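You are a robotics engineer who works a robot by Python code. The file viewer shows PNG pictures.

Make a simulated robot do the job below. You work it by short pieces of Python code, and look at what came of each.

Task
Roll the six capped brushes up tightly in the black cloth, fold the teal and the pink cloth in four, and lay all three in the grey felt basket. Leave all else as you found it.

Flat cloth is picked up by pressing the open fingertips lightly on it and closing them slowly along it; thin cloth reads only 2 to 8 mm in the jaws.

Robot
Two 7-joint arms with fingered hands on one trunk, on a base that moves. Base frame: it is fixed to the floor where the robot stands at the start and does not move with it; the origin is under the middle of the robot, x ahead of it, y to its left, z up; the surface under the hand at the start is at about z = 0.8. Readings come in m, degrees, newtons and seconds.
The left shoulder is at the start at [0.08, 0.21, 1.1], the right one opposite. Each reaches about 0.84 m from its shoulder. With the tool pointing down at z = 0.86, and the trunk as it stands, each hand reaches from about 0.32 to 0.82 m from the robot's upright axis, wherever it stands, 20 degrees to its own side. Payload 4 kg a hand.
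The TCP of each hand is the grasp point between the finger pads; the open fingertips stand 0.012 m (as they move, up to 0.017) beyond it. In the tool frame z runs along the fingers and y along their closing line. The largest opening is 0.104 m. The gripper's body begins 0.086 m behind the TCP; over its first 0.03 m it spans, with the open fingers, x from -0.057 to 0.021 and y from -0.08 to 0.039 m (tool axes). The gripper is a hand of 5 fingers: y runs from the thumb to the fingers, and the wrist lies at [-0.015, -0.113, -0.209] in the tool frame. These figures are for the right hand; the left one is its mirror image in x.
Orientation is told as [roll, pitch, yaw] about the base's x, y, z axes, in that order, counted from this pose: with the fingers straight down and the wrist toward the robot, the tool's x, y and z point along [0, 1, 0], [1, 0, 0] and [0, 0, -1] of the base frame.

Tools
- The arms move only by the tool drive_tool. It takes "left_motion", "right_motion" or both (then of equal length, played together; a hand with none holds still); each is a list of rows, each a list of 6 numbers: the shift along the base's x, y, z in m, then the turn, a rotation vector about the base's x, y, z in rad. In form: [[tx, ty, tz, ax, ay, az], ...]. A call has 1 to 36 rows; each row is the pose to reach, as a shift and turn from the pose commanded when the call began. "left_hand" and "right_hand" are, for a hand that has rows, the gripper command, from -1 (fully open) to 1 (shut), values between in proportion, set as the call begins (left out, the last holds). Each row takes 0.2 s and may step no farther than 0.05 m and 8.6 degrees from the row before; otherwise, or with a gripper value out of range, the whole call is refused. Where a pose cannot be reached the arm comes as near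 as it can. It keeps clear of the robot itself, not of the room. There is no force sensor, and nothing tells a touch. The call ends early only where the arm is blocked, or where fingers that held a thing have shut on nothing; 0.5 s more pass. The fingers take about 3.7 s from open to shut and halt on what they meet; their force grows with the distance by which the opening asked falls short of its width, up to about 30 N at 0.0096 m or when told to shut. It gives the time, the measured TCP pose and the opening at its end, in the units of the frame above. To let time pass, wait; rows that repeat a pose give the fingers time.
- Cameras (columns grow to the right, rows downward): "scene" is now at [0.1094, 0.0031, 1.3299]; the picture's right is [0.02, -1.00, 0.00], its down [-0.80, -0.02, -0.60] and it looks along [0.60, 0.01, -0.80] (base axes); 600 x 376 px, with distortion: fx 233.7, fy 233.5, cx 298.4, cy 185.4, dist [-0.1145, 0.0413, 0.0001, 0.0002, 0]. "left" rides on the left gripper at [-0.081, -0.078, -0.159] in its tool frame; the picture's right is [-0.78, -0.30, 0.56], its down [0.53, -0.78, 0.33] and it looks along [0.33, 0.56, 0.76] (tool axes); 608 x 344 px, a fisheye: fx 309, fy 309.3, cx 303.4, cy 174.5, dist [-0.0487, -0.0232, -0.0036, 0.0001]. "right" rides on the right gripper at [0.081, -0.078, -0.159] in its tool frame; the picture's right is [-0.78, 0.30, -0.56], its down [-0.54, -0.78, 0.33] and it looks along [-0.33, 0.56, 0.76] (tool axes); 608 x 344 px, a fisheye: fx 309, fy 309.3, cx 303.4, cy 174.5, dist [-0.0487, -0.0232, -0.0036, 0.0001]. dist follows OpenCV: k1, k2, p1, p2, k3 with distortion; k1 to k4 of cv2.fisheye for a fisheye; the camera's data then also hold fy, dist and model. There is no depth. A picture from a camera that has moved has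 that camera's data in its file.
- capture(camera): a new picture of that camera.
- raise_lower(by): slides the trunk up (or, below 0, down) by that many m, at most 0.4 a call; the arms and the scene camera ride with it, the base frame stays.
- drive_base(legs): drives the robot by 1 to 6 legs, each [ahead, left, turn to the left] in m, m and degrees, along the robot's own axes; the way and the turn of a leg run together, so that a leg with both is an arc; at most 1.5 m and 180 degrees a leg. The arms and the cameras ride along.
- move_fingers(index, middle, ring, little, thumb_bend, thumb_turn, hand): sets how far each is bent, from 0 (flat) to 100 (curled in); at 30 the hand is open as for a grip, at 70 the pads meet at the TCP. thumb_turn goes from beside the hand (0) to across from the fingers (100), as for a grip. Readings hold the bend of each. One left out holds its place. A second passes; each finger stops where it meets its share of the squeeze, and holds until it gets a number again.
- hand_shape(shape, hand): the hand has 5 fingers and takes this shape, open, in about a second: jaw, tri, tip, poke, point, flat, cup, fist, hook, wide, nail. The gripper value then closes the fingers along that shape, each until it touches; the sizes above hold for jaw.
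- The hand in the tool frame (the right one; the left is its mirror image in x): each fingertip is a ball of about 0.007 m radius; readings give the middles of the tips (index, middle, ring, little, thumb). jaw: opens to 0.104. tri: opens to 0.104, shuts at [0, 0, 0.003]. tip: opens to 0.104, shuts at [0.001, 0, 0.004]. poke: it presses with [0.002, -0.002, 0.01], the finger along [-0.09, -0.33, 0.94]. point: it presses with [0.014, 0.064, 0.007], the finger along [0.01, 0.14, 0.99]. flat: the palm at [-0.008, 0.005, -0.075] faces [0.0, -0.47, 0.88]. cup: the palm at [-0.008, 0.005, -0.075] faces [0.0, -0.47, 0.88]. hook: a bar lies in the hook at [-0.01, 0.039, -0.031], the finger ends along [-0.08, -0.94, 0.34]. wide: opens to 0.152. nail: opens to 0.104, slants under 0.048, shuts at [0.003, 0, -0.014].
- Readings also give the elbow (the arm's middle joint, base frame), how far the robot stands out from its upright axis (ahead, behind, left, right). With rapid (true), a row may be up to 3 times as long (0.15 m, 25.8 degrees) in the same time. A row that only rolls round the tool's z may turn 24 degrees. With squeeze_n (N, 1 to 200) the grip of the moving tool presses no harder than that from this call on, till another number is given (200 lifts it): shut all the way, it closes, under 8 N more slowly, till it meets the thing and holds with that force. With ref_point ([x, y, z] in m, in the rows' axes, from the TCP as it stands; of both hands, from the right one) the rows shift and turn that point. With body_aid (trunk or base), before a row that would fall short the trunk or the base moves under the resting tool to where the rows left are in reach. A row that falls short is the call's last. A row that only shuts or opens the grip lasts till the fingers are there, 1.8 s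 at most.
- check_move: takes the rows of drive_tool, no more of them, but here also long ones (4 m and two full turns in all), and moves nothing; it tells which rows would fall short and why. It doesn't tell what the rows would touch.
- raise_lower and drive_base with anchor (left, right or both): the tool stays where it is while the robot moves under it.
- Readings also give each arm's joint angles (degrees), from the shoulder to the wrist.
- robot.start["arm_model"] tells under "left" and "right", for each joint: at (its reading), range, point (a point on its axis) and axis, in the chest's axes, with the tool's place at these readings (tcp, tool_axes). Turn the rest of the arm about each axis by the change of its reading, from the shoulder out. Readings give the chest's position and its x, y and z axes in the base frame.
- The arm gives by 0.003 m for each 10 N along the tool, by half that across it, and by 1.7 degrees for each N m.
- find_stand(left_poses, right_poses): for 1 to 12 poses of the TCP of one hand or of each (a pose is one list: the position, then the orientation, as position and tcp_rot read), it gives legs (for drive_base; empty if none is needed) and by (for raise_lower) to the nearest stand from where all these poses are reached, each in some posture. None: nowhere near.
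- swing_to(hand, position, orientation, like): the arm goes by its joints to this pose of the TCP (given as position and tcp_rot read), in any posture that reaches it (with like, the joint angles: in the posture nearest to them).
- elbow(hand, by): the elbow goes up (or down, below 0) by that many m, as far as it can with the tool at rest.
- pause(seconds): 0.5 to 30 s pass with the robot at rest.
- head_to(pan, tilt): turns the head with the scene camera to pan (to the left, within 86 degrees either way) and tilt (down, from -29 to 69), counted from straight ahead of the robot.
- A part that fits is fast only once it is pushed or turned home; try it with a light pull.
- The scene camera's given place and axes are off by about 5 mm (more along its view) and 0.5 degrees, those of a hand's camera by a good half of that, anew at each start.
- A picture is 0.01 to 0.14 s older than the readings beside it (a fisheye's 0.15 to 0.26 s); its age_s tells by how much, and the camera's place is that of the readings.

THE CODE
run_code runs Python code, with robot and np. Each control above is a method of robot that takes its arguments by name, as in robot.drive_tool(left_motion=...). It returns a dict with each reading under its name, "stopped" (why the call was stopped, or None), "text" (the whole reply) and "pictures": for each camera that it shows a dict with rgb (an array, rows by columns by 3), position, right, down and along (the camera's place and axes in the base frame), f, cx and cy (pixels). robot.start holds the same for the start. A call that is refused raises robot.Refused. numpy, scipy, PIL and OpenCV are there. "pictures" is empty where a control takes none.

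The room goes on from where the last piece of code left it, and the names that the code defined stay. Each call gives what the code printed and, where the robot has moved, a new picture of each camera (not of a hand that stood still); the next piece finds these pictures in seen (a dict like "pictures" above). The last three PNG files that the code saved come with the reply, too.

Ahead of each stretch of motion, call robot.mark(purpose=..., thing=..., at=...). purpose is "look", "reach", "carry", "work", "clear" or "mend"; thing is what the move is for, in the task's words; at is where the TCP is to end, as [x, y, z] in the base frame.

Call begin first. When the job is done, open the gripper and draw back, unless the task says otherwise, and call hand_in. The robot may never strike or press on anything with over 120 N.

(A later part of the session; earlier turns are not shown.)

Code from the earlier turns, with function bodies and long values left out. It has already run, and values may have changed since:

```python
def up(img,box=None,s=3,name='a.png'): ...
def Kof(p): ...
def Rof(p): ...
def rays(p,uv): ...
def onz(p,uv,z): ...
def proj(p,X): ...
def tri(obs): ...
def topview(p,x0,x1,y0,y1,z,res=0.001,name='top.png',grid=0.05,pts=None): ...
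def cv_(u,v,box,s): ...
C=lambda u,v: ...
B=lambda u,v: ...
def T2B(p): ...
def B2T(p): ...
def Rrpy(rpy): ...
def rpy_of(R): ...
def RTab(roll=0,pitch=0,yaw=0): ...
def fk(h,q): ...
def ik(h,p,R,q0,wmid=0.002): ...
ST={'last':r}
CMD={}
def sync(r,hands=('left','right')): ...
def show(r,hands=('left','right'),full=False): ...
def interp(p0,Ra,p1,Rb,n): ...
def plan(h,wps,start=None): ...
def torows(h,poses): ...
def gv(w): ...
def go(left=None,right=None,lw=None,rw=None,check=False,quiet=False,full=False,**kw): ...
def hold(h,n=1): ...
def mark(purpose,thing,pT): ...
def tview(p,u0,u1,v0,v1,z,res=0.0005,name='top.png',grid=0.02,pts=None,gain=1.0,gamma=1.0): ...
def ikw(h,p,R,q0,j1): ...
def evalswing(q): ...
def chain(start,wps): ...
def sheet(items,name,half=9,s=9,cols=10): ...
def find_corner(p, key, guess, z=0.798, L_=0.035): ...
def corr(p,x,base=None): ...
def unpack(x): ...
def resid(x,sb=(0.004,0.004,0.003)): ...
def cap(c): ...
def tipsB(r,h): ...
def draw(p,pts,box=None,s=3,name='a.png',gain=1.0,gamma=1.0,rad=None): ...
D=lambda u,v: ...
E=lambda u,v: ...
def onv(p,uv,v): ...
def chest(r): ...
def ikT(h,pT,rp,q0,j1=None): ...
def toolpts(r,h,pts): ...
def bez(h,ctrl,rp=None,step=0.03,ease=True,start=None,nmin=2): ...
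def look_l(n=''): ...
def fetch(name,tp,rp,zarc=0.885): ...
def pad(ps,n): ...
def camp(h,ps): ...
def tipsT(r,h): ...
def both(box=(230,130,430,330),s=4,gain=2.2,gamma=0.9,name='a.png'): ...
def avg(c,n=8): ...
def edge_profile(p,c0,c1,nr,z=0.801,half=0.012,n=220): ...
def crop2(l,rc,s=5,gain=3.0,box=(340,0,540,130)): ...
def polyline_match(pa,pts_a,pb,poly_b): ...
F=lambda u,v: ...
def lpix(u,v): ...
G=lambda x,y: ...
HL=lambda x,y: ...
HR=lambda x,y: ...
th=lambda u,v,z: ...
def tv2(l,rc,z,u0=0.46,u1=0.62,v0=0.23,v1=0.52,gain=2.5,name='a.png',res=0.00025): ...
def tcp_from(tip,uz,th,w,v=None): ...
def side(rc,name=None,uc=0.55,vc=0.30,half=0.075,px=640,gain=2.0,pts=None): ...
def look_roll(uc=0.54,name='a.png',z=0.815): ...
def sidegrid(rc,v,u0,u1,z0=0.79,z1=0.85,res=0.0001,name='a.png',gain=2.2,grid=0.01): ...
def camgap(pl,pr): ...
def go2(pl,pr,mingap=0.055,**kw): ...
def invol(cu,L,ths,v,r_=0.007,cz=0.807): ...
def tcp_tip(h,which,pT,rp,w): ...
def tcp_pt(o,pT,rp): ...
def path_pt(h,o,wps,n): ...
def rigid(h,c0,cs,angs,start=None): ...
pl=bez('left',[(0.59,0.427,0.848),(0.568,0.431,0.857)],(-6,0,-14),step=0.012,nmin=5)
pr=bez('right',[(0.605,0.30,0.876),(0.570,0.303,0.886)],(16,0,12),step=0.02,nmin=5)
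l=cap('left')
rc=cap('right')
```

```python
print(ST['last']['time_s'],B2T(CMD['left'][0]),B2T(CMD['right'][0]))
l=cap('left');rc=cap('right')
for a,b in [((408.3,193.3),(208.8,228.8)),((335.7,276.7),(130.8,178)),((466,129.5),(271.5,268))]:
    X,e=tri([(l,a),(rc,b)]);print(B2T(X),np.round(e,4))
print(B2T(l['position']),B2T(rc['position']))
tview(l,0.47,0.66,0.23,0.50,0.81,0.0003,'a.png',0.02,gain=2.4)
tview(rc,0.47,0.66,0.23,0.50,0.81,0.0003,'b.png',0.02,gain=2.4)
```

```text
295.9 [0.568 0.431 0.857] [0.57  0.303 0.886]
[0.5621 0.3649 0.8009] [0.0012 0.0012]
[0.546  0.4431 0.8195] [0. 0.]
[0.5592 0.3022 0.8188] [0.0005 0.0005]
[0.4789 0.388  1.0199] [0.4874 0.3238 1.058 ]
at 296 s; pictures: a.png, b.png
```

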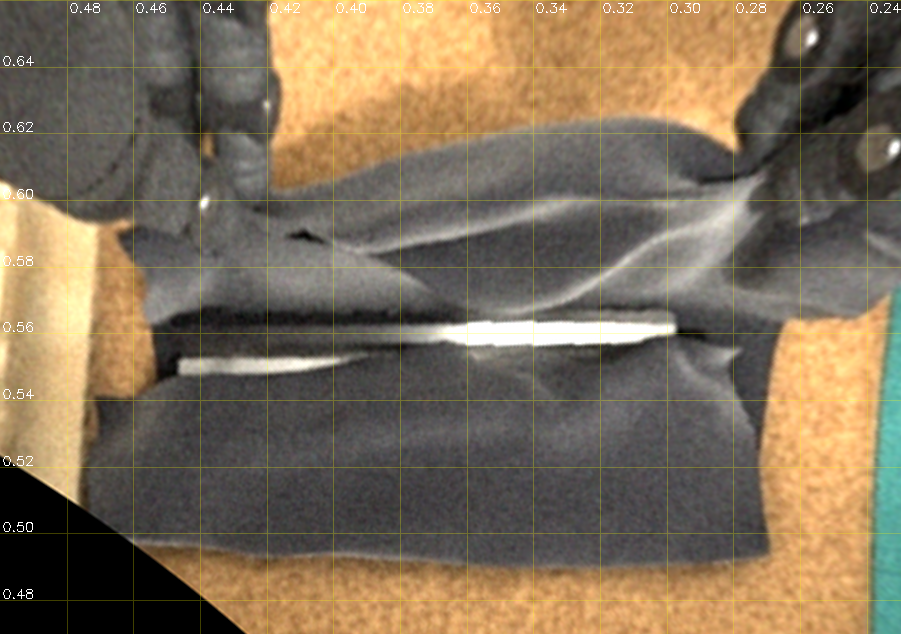

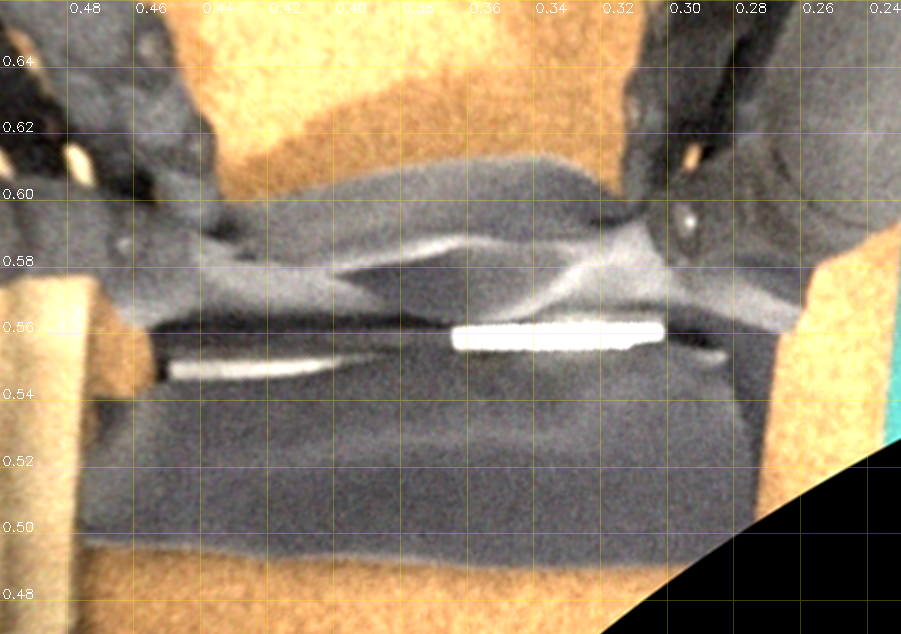

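```python
mark('work','six brushes in the black cloth',(0.552,0.433,0.873))
pl=plan('left',[((0.552,0.433,0.873),None,0.005)])
pr=plan('right',[((0.560,0.304,0.902),None,0.004)])
r=go2(pl,pr)
l=cap('left');rc=cap('right')
tview(l,0.45,0.64,0.23,0.50,0.815,0.0003,'a.png',0.02,gain=2.4)
tview(rc,0.45,0.64,0.23,0.50,0.815,0.0003,'b.png',0.02,gain=2.4)
```

```text
cam gap 0.078 5 5 every row is in reach
t 297.6 stopped: None
  left T [0.5521 0.4339 0.8726] rpy [ -5.8   0.1 -13.9] w 0.0 err mm [ 0.1  0.9 -0.4] q [42.0, 34.2, -53.8, 104.9, 30.4, -84.9, 12.3] elb [0.23 0.61 0.91]
  right T [0.5607 0.3035 0.9026] rpy [15.9  0.  11.7] w 0.0 err mm [ 0.7 -0.5  0.6] q [10.6, 40.6, -45.9, 97.1, 23.3, -84.2, 38.9] elb [0.31 0.02 0.92]
at 298 s; pictures: scene, right, left, a.png, b.png
```

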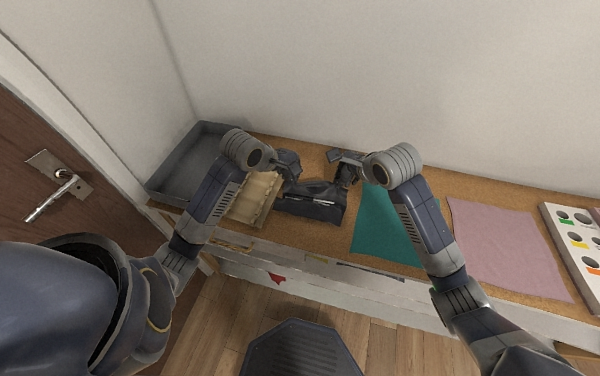

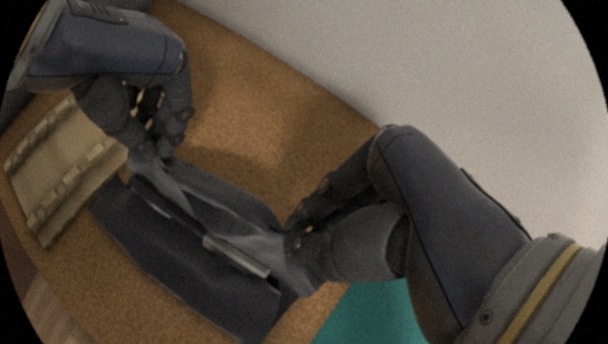

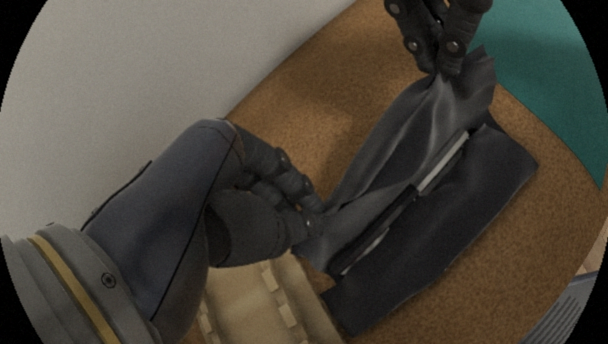

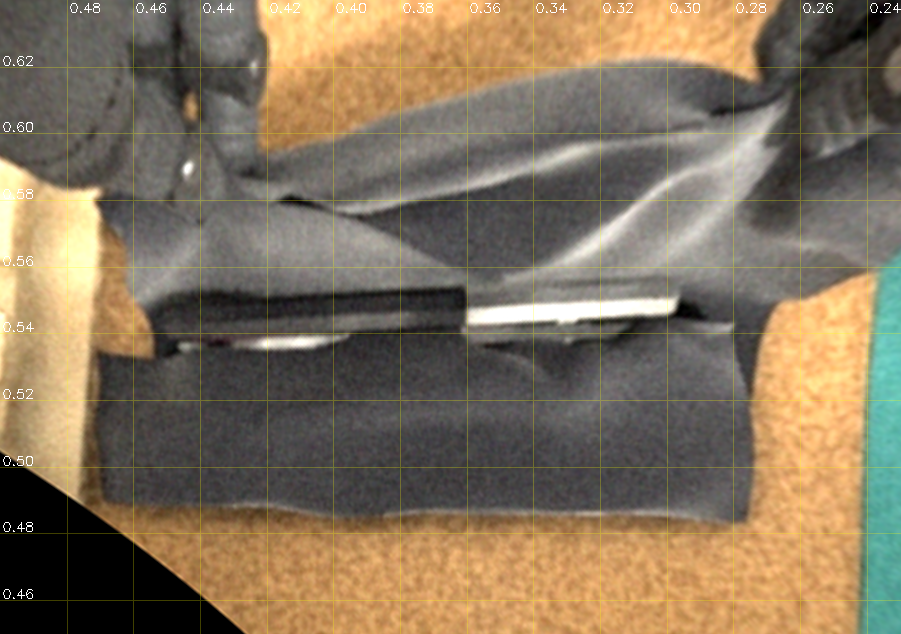

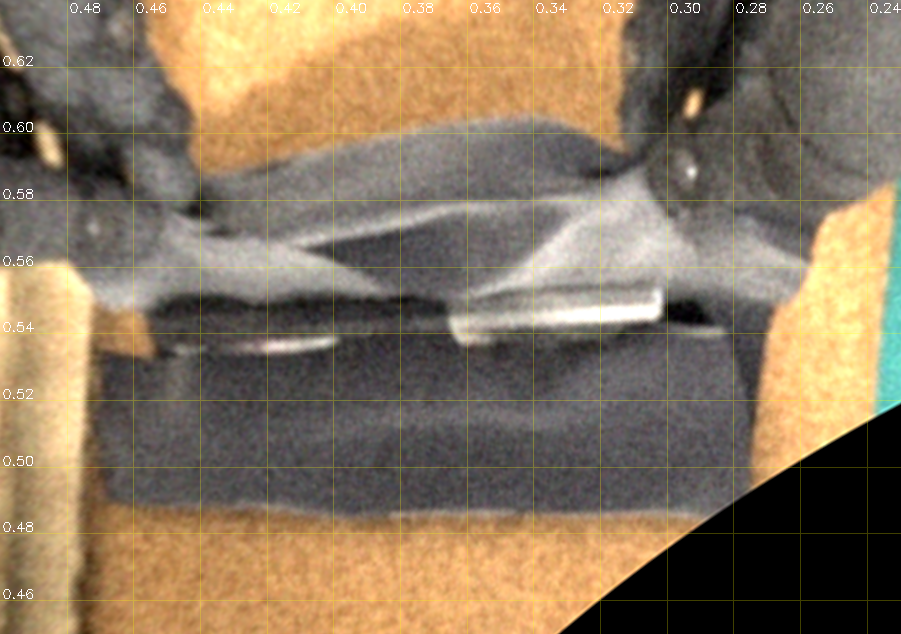

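```python
pl=plan('left',[((0.536,0.434,0.887),None,0.005)])
pr=plan('right',[((0.545,0.306,0.917),None,0.005)])
r=go2(pl,pr)
l=cap('left');rc=cap('right')
tview(l,0.45,0.64,0.23,0.50,0.815,0.0003,'a.png',0.02,gain=2.4)
tview(rc,0.45,0.64,0.23,0.50,0.815,0.0003,'b.png',0.02,gain=2.4)
```

```text
cam gap 0.080 5 5 every row is in reach
t 299.3 stopped: None
  left T [0.536  0.4348 0.8861] rpy [ -5.8   0.1 -13.9] w 0.0 err mm [-0.   0.8 -0.9] q [43.1, 33.7, -53.5, 109.1, 30.7, -88.4, 13.1] elb [0.23 0.61 0.9 ]
  right T [0.546  0.306  0.9173] rpy [15.9  0.  11.7] w 0.0 err mm [1.  0.  0.3] q [10.7, 41.5, -46.7, 100.5, 23.7, -87.5, 41.4] elb [0.31 0.02 0.93]
at 299 s; pictures: scene, right, left, a.png, b.png
```

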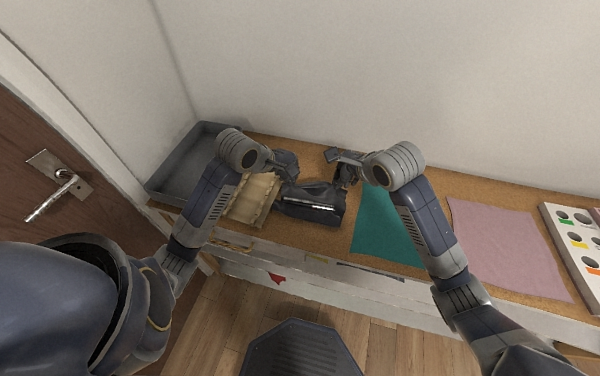

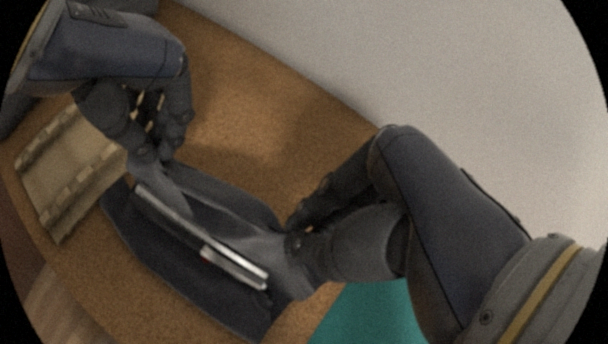

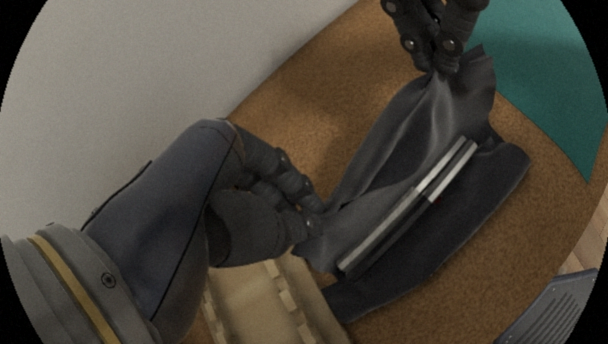

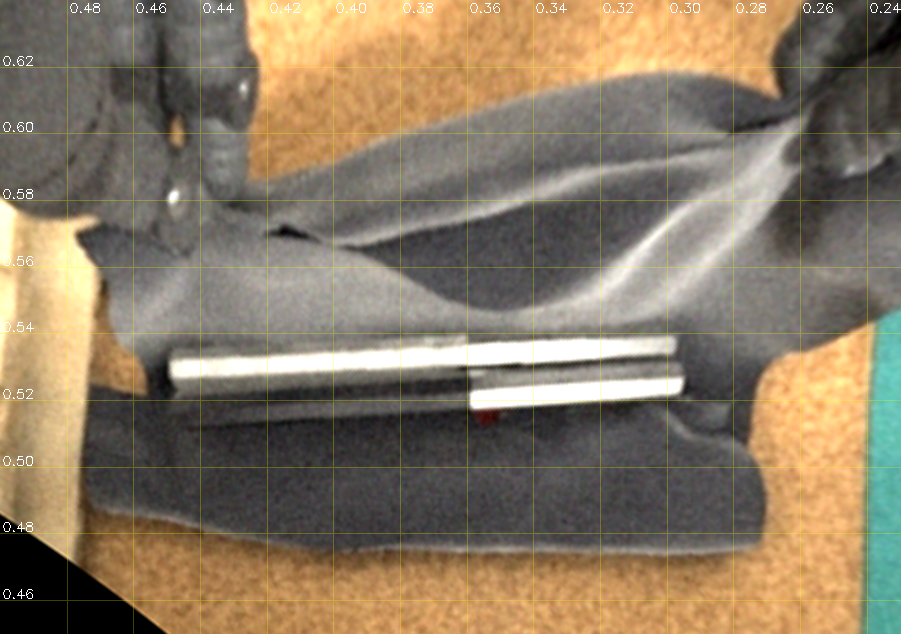

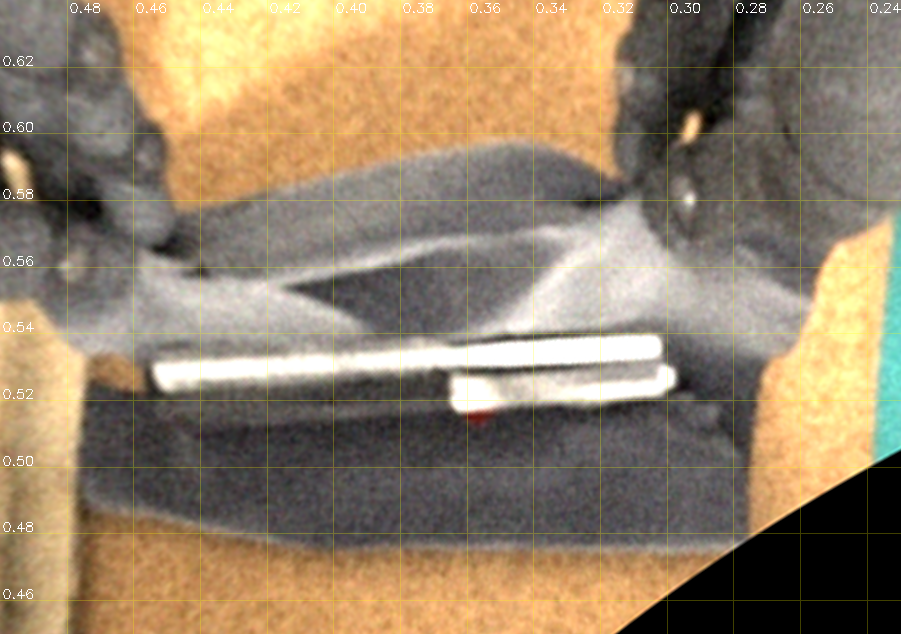

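```python
draw(l,None,(300,100,560,340),5,'l.png',2.8,0.9);draw(rc,None,(80,150,330,344),5,'r.png',2.8,0.9)
sc=cap('scene');draw(sc,None,(260,160,370,240),10,'c.png',2.0,0.9)
print(B2T(sc['position']))
```

```text
[0.1596 0.2987 1.3949]
at 299 s; pictures: l.png, r.png, c.png
```

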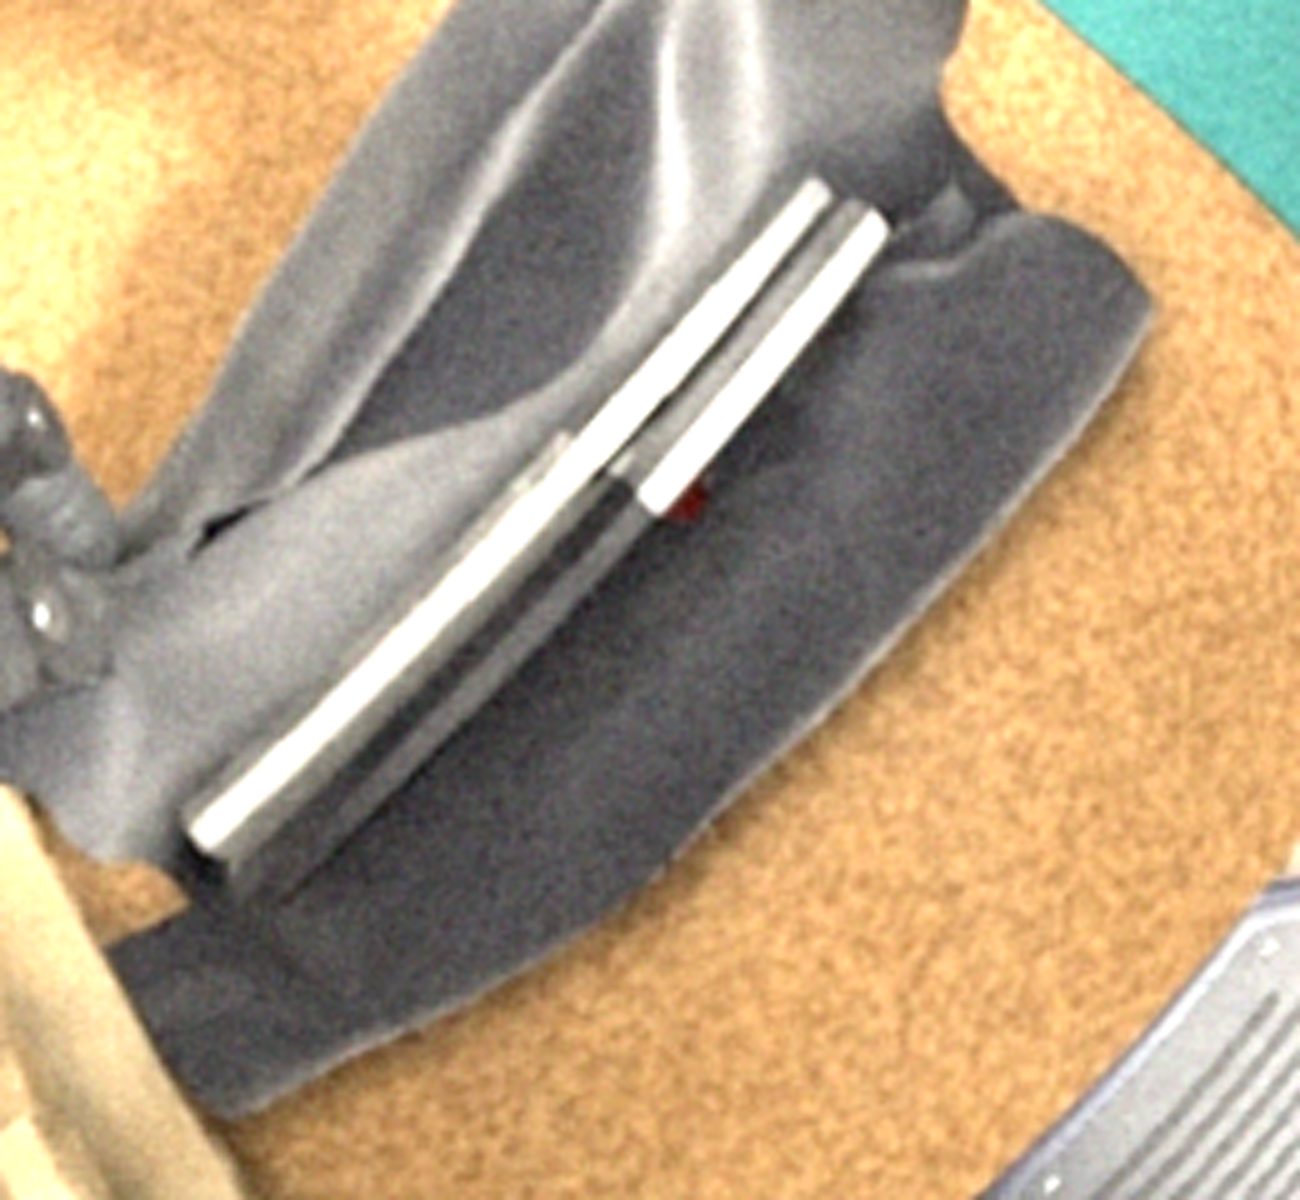

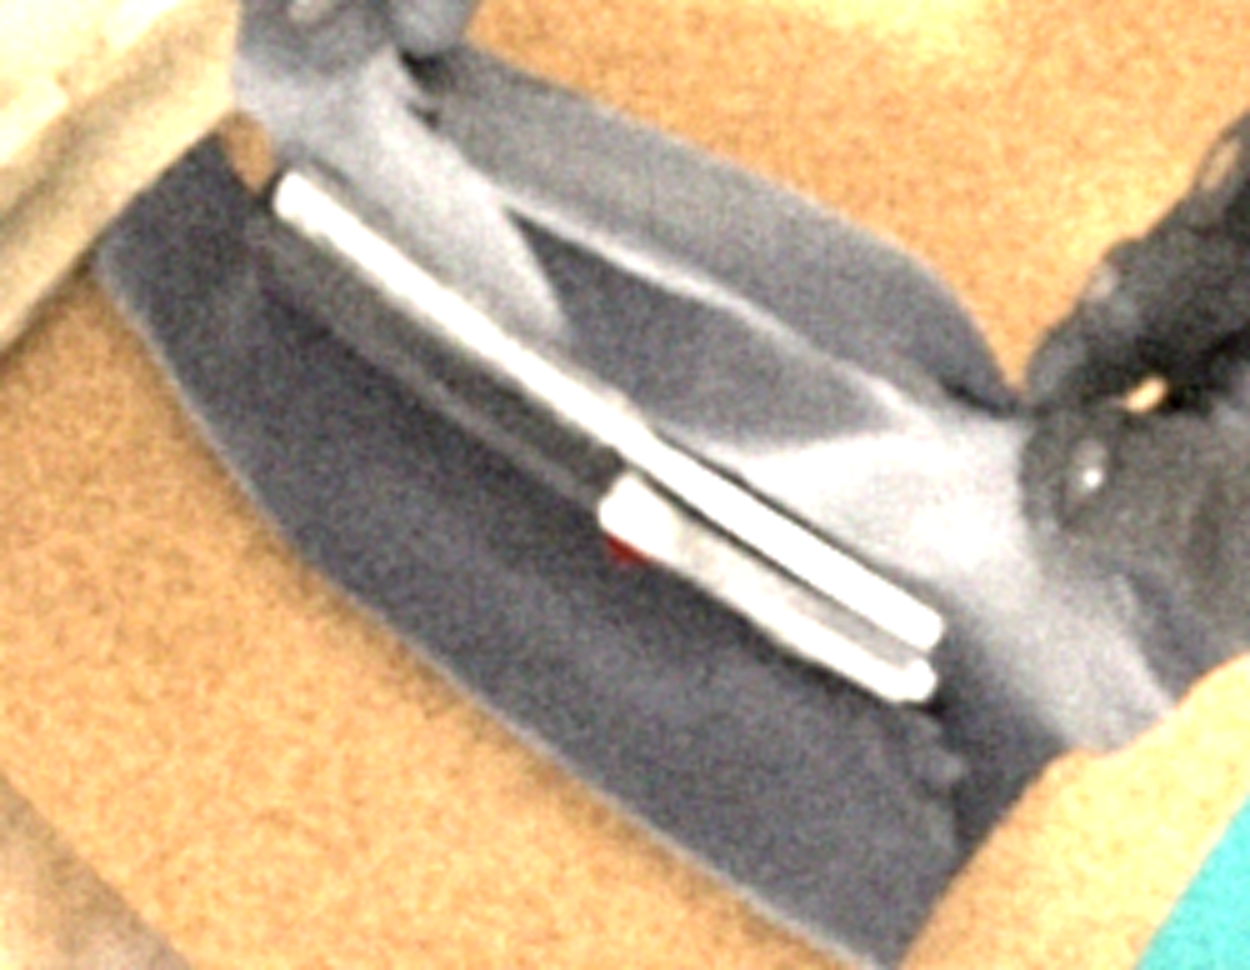

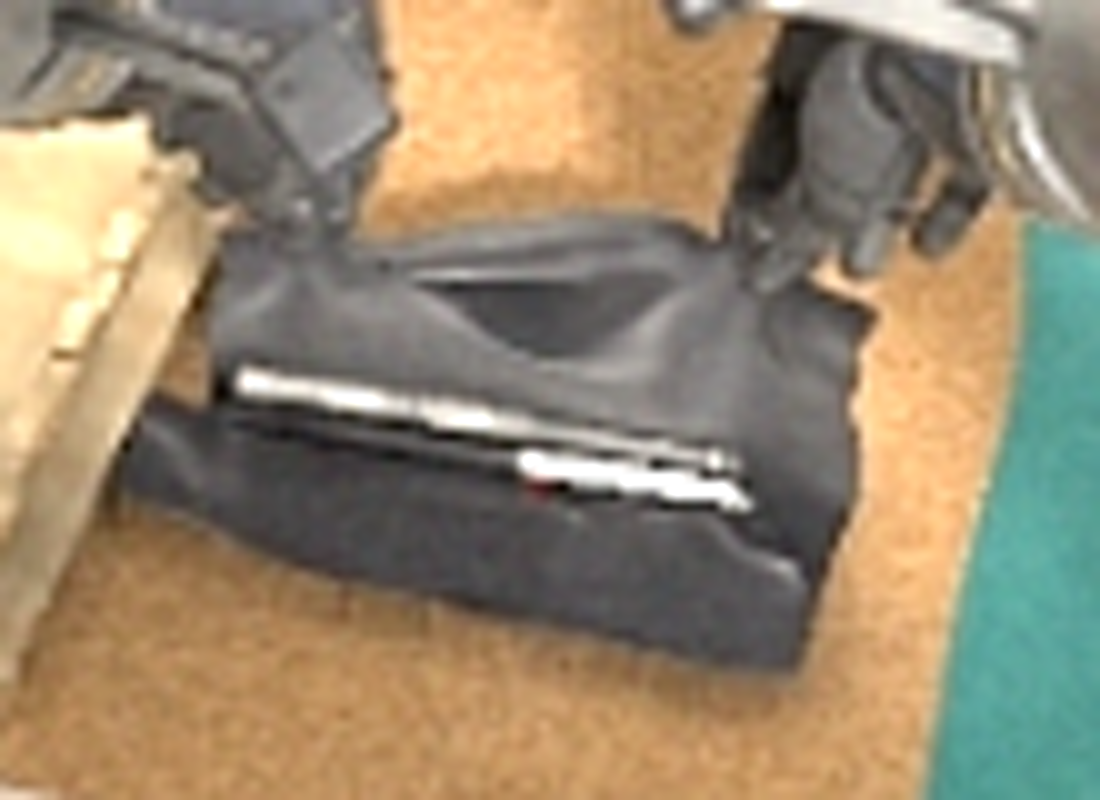

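```python
sc=cap('scene')
X,e=tri([(l,(428.6,199)),(rc,(202.6,249.6)),(sc,(311.5,205.8))]);print(B2T(X),np.round(e,4))
def arc(h,f,ths,v0,v1,rp0,rp1,o,extra=0.006,C=(0.533,0.818),r_=0.008):
    out=[]
    for i,th in enumerate(ths):
        s=(i+1)/len(ths);t=np.radians(th);ff=f-r_*t+extra*s
        p=(C[0]+r_*np.cos(t)-ff*np.sin(t),v0+(v1-v0)*s,C[1]+r_*np.sin(t)+ff*np.cos(t))
        rp=np.array(rp0)+(np.array(rp1)-np.array(rp0))*s
        out.append((T2B(tcp_pt(o,p,rp)),RTab(*rp)))
    return out
oL=(0,0.009,0.003);oR=(0,0.001,0.004)
for h,o in(('left',oL),('right',oR)): print(B2T(CMD[h][0]+CMD[h][1]@np.array(o)))
ths=[4,13,24,36,48,60,71,80,84]
pl=arc('left',0.066,ths,0.433,0.440,(-6,0,-14),(-2,-30,-16),oL)
pr=arc('right',0.095,[4,13,25,38,51,64,76,86,91],0.307,0.313,(16,0,12),(12,-30,14),oR)
for a,b in zip(pl,pr):print(B2T(a[0]),B2T(b[0]))
print(camgap(pl,pr));go(left=pl,right=pr,check=True)
```

```text
[0.5187 0.3611 0.8235] [0.0015 0.0017 0.0011]
[0.5447 0.4315 0.884 ]
[0.5457 0.3073 0.9132]
[0.5276 0.4363 0.887 ] [0.5334 0.3064 0.9172]
[0.5171 0.4371 0.8856] [0.5184 0.307  0.9156]
[0.505  0.4379 0.8817] [0.4993 0.3076 0.9098]
[0.493  0.4388 0.875 ] [0.4808 0.3083 0.8992]
[0.4827 0.4396 0.8661] [0.4653 0.3089 0.8851]
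[0.4745 0.4403 0.8555] [0.4536 0.3096 0.868 ]
[0.4691 0.4411 0.8445] [0.4463 0.3102 0.8505]
[0.4661 0.4419 0.835 ] [0.4431 0.3109 0.8352]
[0.465  0.4427 0.8304] [0.442  0.3115 0.8273]
0.08319271347606087
9 rows every row is in reach
left fingertips at the last pose, as now bent (base frame): [[0.529, 0.371, 0.835], [0.532, 0.388, 0.832], [0.533, 0.406, 0.833], [0.537, 0.421, 0.844], [0.52, 0.38, 0.83]]
right fingertips at the last pose, as now bent (base frame): [[0.485, 0.259, 0.827], [0.484, 0.243, 0.822], [0.484, 0.228, 0.822], [0.482, 0.209, 0.831], [0.475, 0.254, 0.822]]
at 299 s; pictures: scene
```

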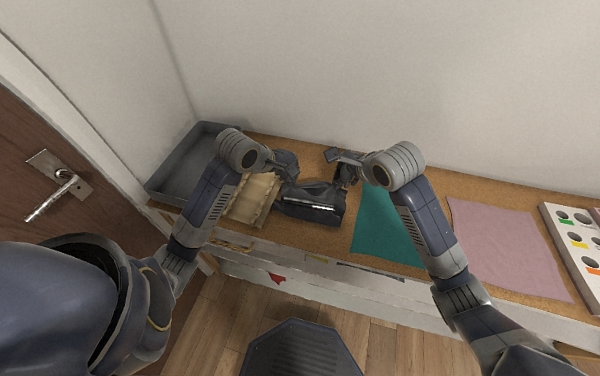

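```python
mark('work','black cloth',(0.465,0.4427,0.8304))
r=go2(pl,pr,full=True)
l=cap('left');rc=cap('right')
tview(l,0.42,0.62,0.23,0.50,0.818,0.0003,'a.png',0.02,gain=2.4)
tview(rc,0.42,0.62,0.23,0.50,0.818,0.0003,'b.png',0.02,gain=2.4)
```

```text
cam gap 0.083 9 9 every row is in reach
t 302.4 stopped: None
  left T [0.4651 0.443  0.8298] rpy [ -2.1 -30.1 -16. ] w 0.0 err mm [ 0.1  0.3 -0.6] q [29.3, -24.7, -12.2, 121.3, 44.2, -47.1, -52.8] elb [-0.    0.42  0.9 ]
    tips [[-0.0064, 0.0162, 0.004], [0.0114, 0.0102, 0.0039], [0.0277, 0.0075, -0.0005], [0.0426, 0.011, -0.0116], [-0.0002, 0.004, 0.0016]] [63.0, 67.0, 70.0, 70.0, 70.0, 100.0]
  right T [0.4425 0.3107 0.8274] rpy [ 11.8 -30.   14. ] w 0.0 err mm [ 0.5 -0.8  0.1] q [18.6, -26.2, -45.1, 114.9, -14.3, -27.5, 6.7] elb [-0.01  0.1   0.9 ]
    tips [[0.0044, 0.007, 0.0049], [-0.0119, 0.0014, 0.0042], [-0.0265, 0.0001, 0.0013], [-0.043, 0.0009, -0.0122], [-0.0005, -0.0051, 0.0041]] [66.0, 71.0, 72.0, 72.0, 70.0, 100.0]
at 302 s; pictures: scene, right, left, a.png, b.png
```

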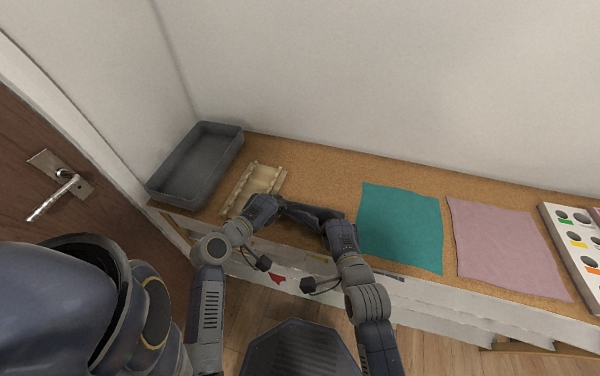

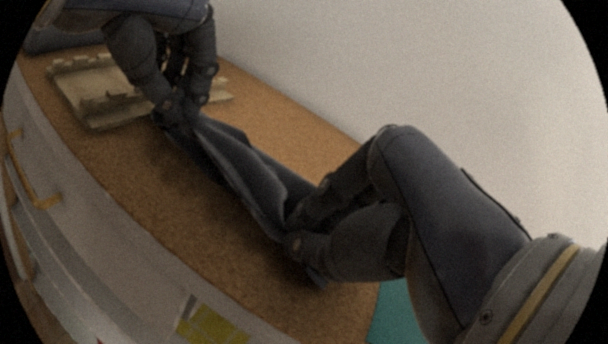

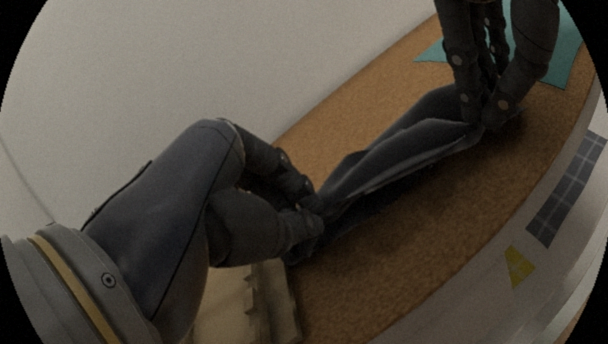

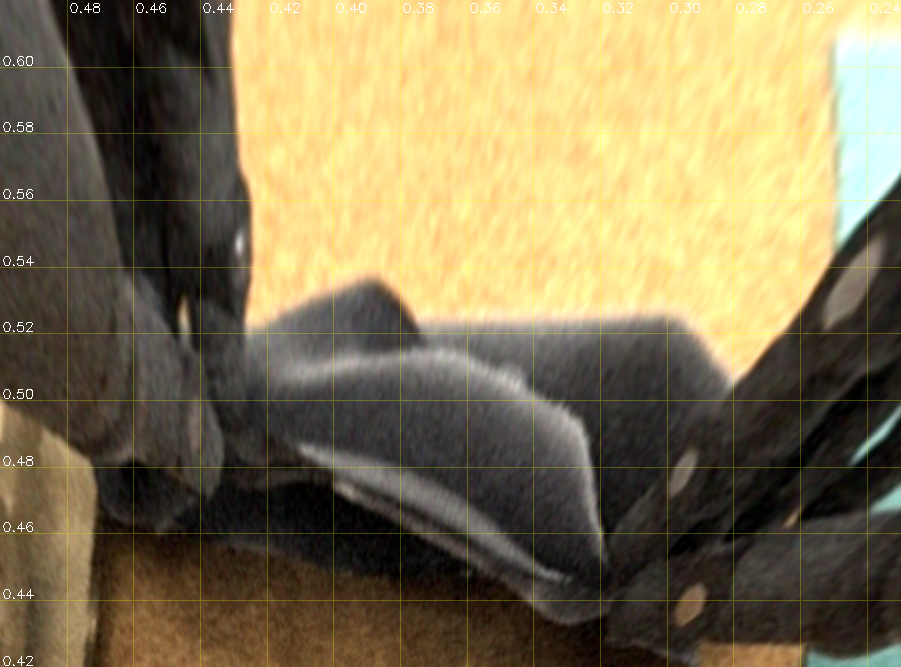

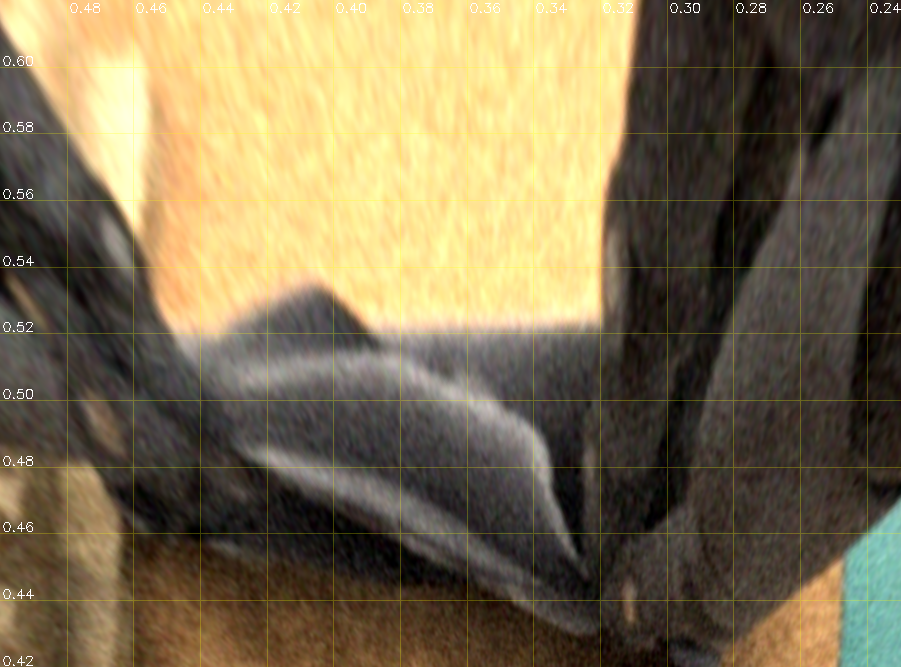

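```python
draw(l,None,(270,60,540,280),5,'l.png',3.2,0.9);draw(rc,None,(130,80,370,300),5,'r.png',3.2,0.9)
sc=cap('scene');draw(sc,None,(240,170,370,260),10,'c.png',2.0,0.9)
print(B2T(l['position']),B2T(rc['position']))
```

```text
[0.3047 0.4122 0.9291] [0.2838 0.3223 0.9342]
at 302 s; pictures: l.png, r.png, c.png
```

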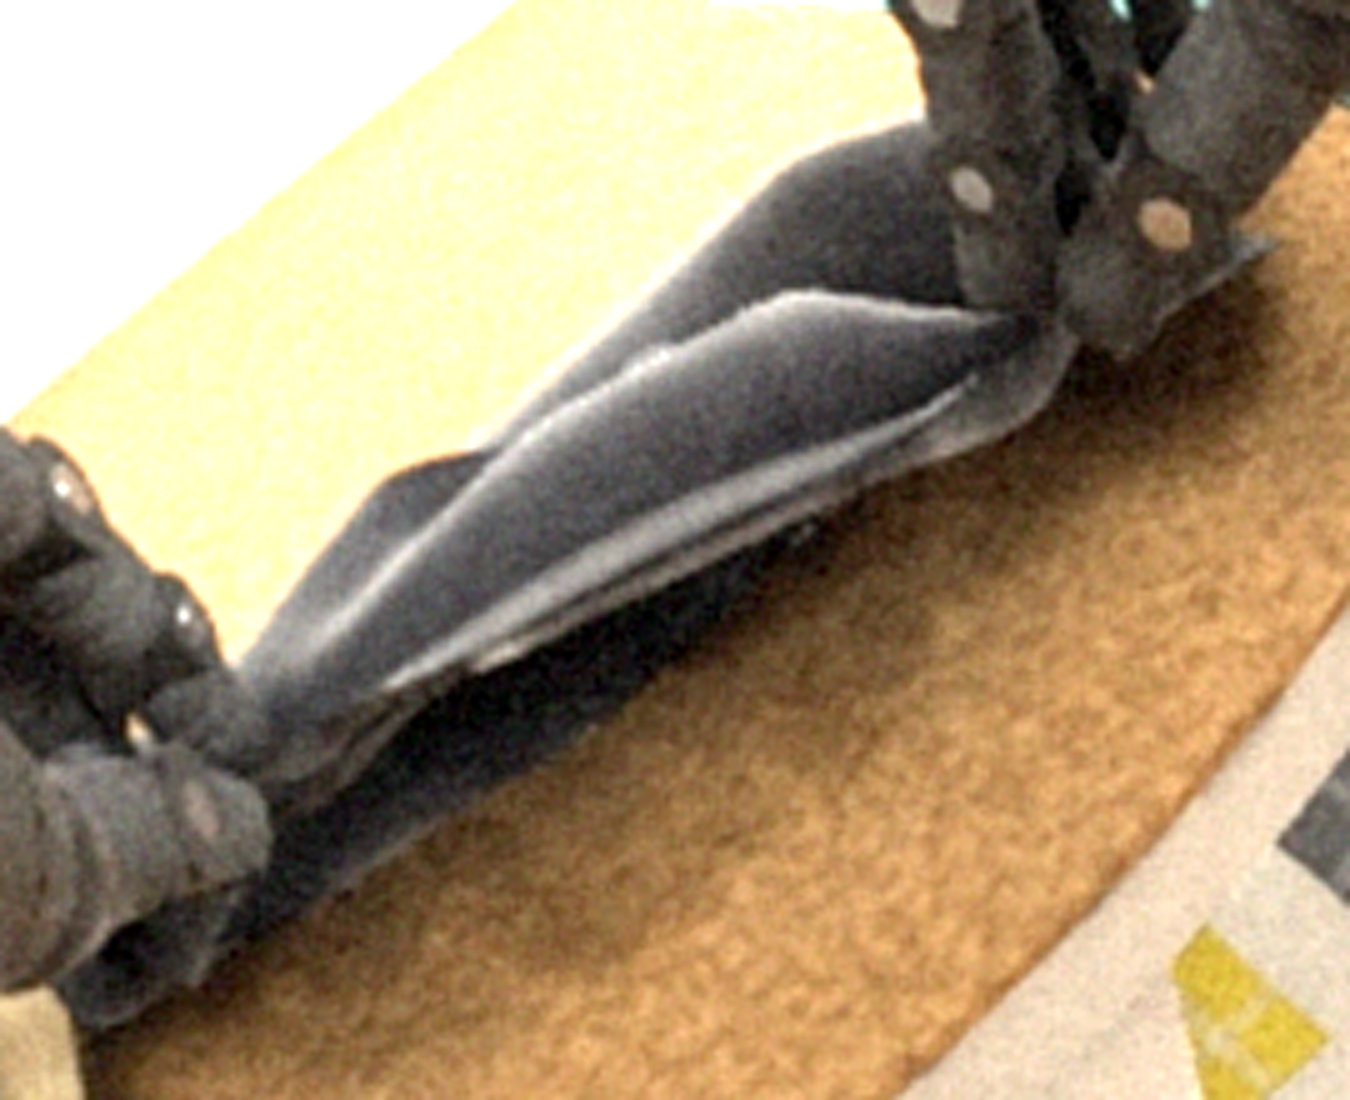

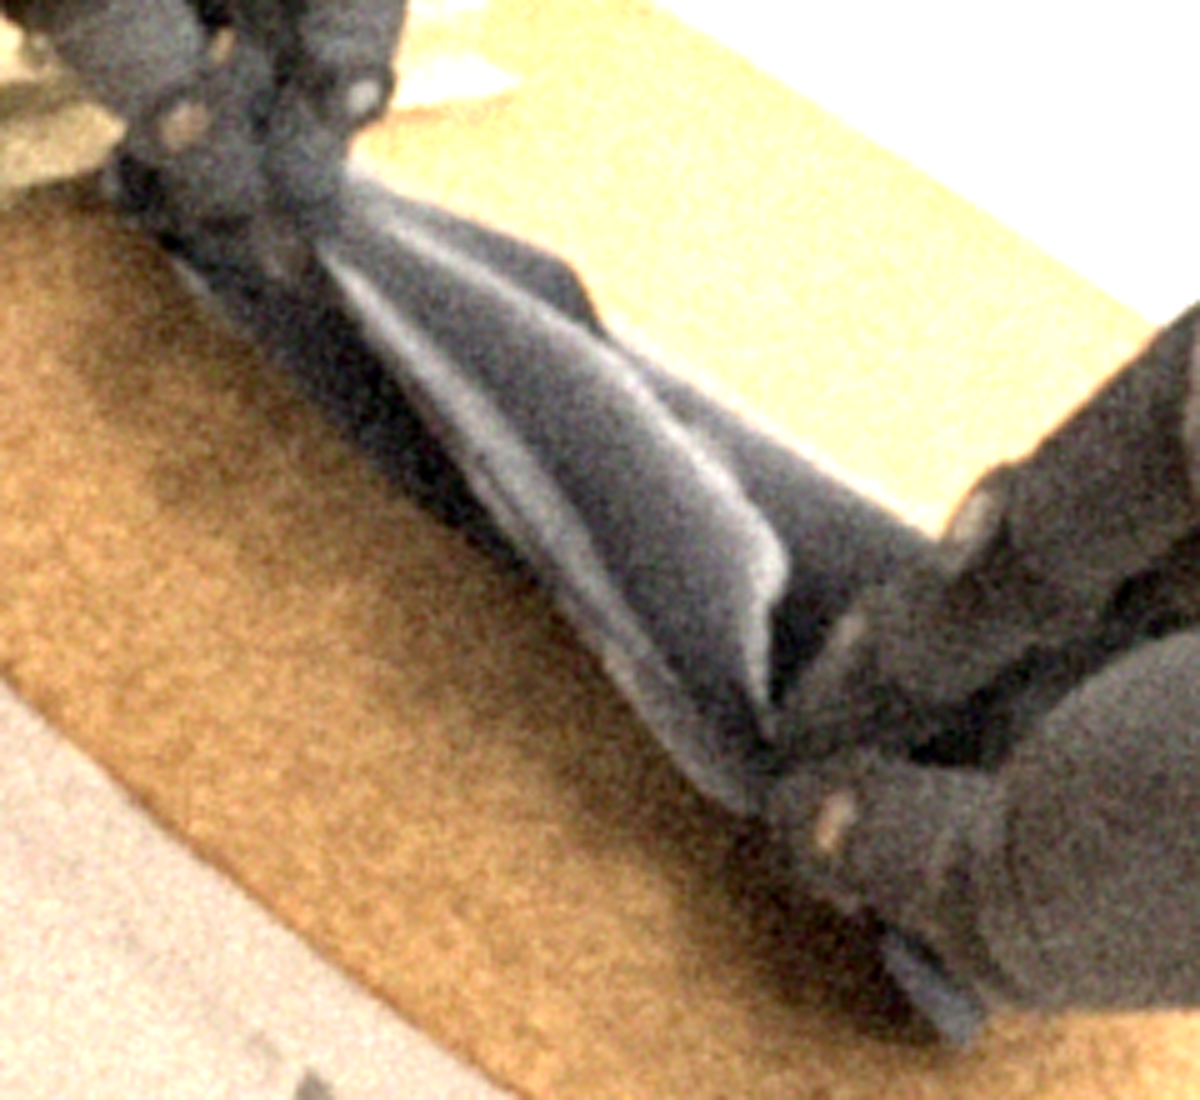

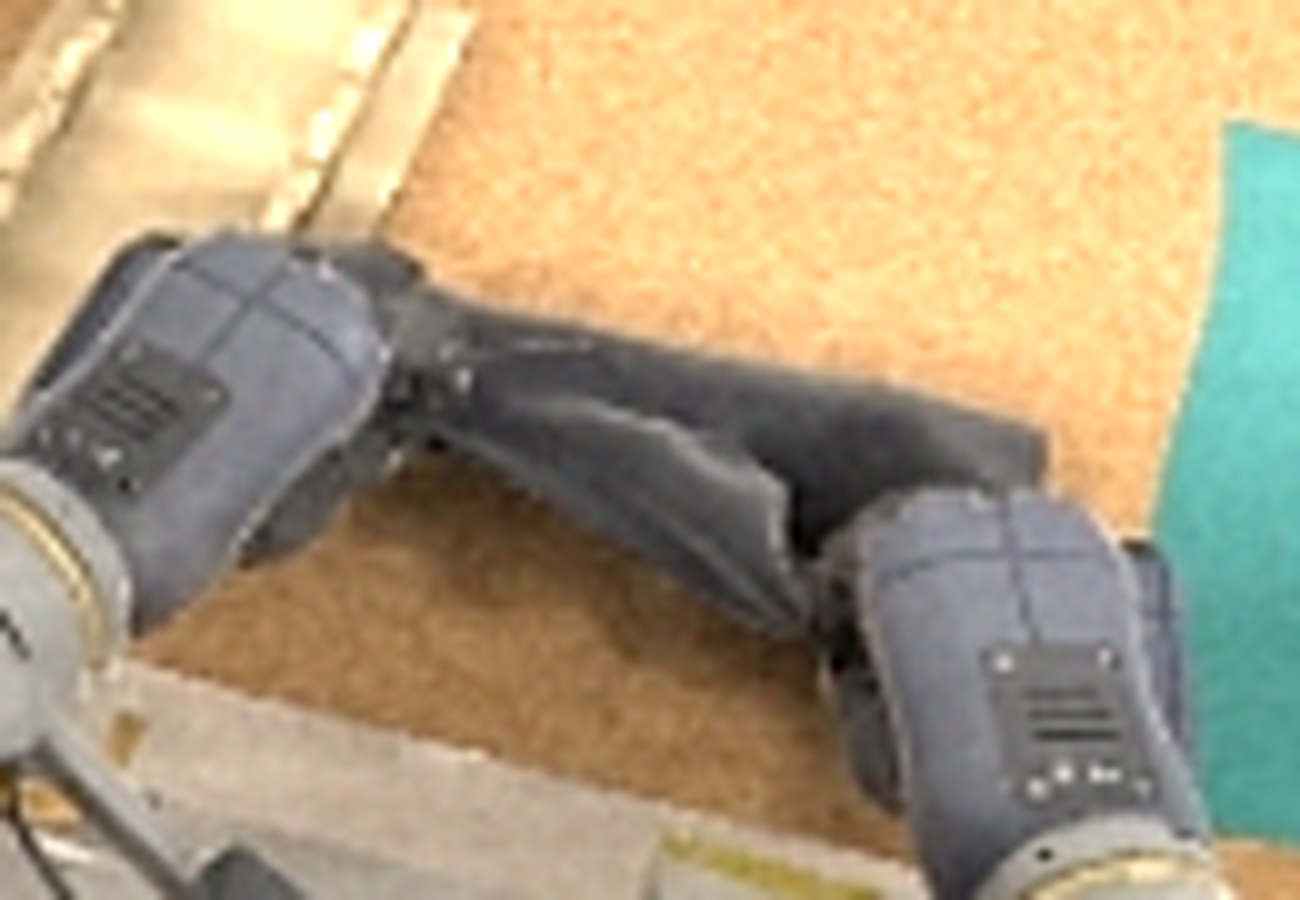

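```python
mark('clear','black cloth',(0.49,0.44,0.872))
pl=hold('left',3)+plan('left',[((0.440,0.445,0.833),None,0.008)])
pl+=bez('left',[(0.432,0.445,0.86),(0.46,0.445,0.875),(0.495,0.44,0.872)],(0,-14,-12),step=0.02,start=pl[-1])
r=go2(pl,hold('right',1),lw=0.036)
l=cap('left');rc=cap('right')
tview(l,0.40,0.58,0.23,0.50,0.818,0.0003,'a.png',0.02,gain=2.6)
draw(rc,None,(130,80,370,300),5,'r.png',3.2,0.9)
```

```text
cam gap 0.092 13 1 every row is in reach
t 306.4 stopped: None
  left T [0.4956 0.4405 0.8721] rpy [ -0.1 -14.1 -12.1] w 0.0351 err mm [0.6 0.5 0.1] q [25.0, 0.2, -25.5, 124.4, 9.9, -74.4, -10.2] elb [0.11 0.49 0.86]
  right T [0.4426 0.3109 0.8276] rpy [ 11.9 -29.9  13.9] w 0.0 err mm [ 0.5 -0.6  0.3] q [18.6, -26.2, -45.2, 114.9, -14.3, -27.7, 6.8] elb [-0.01  0.1   0.9 ]
at 306 s; pictures: scene, left, a.png, r.png
```

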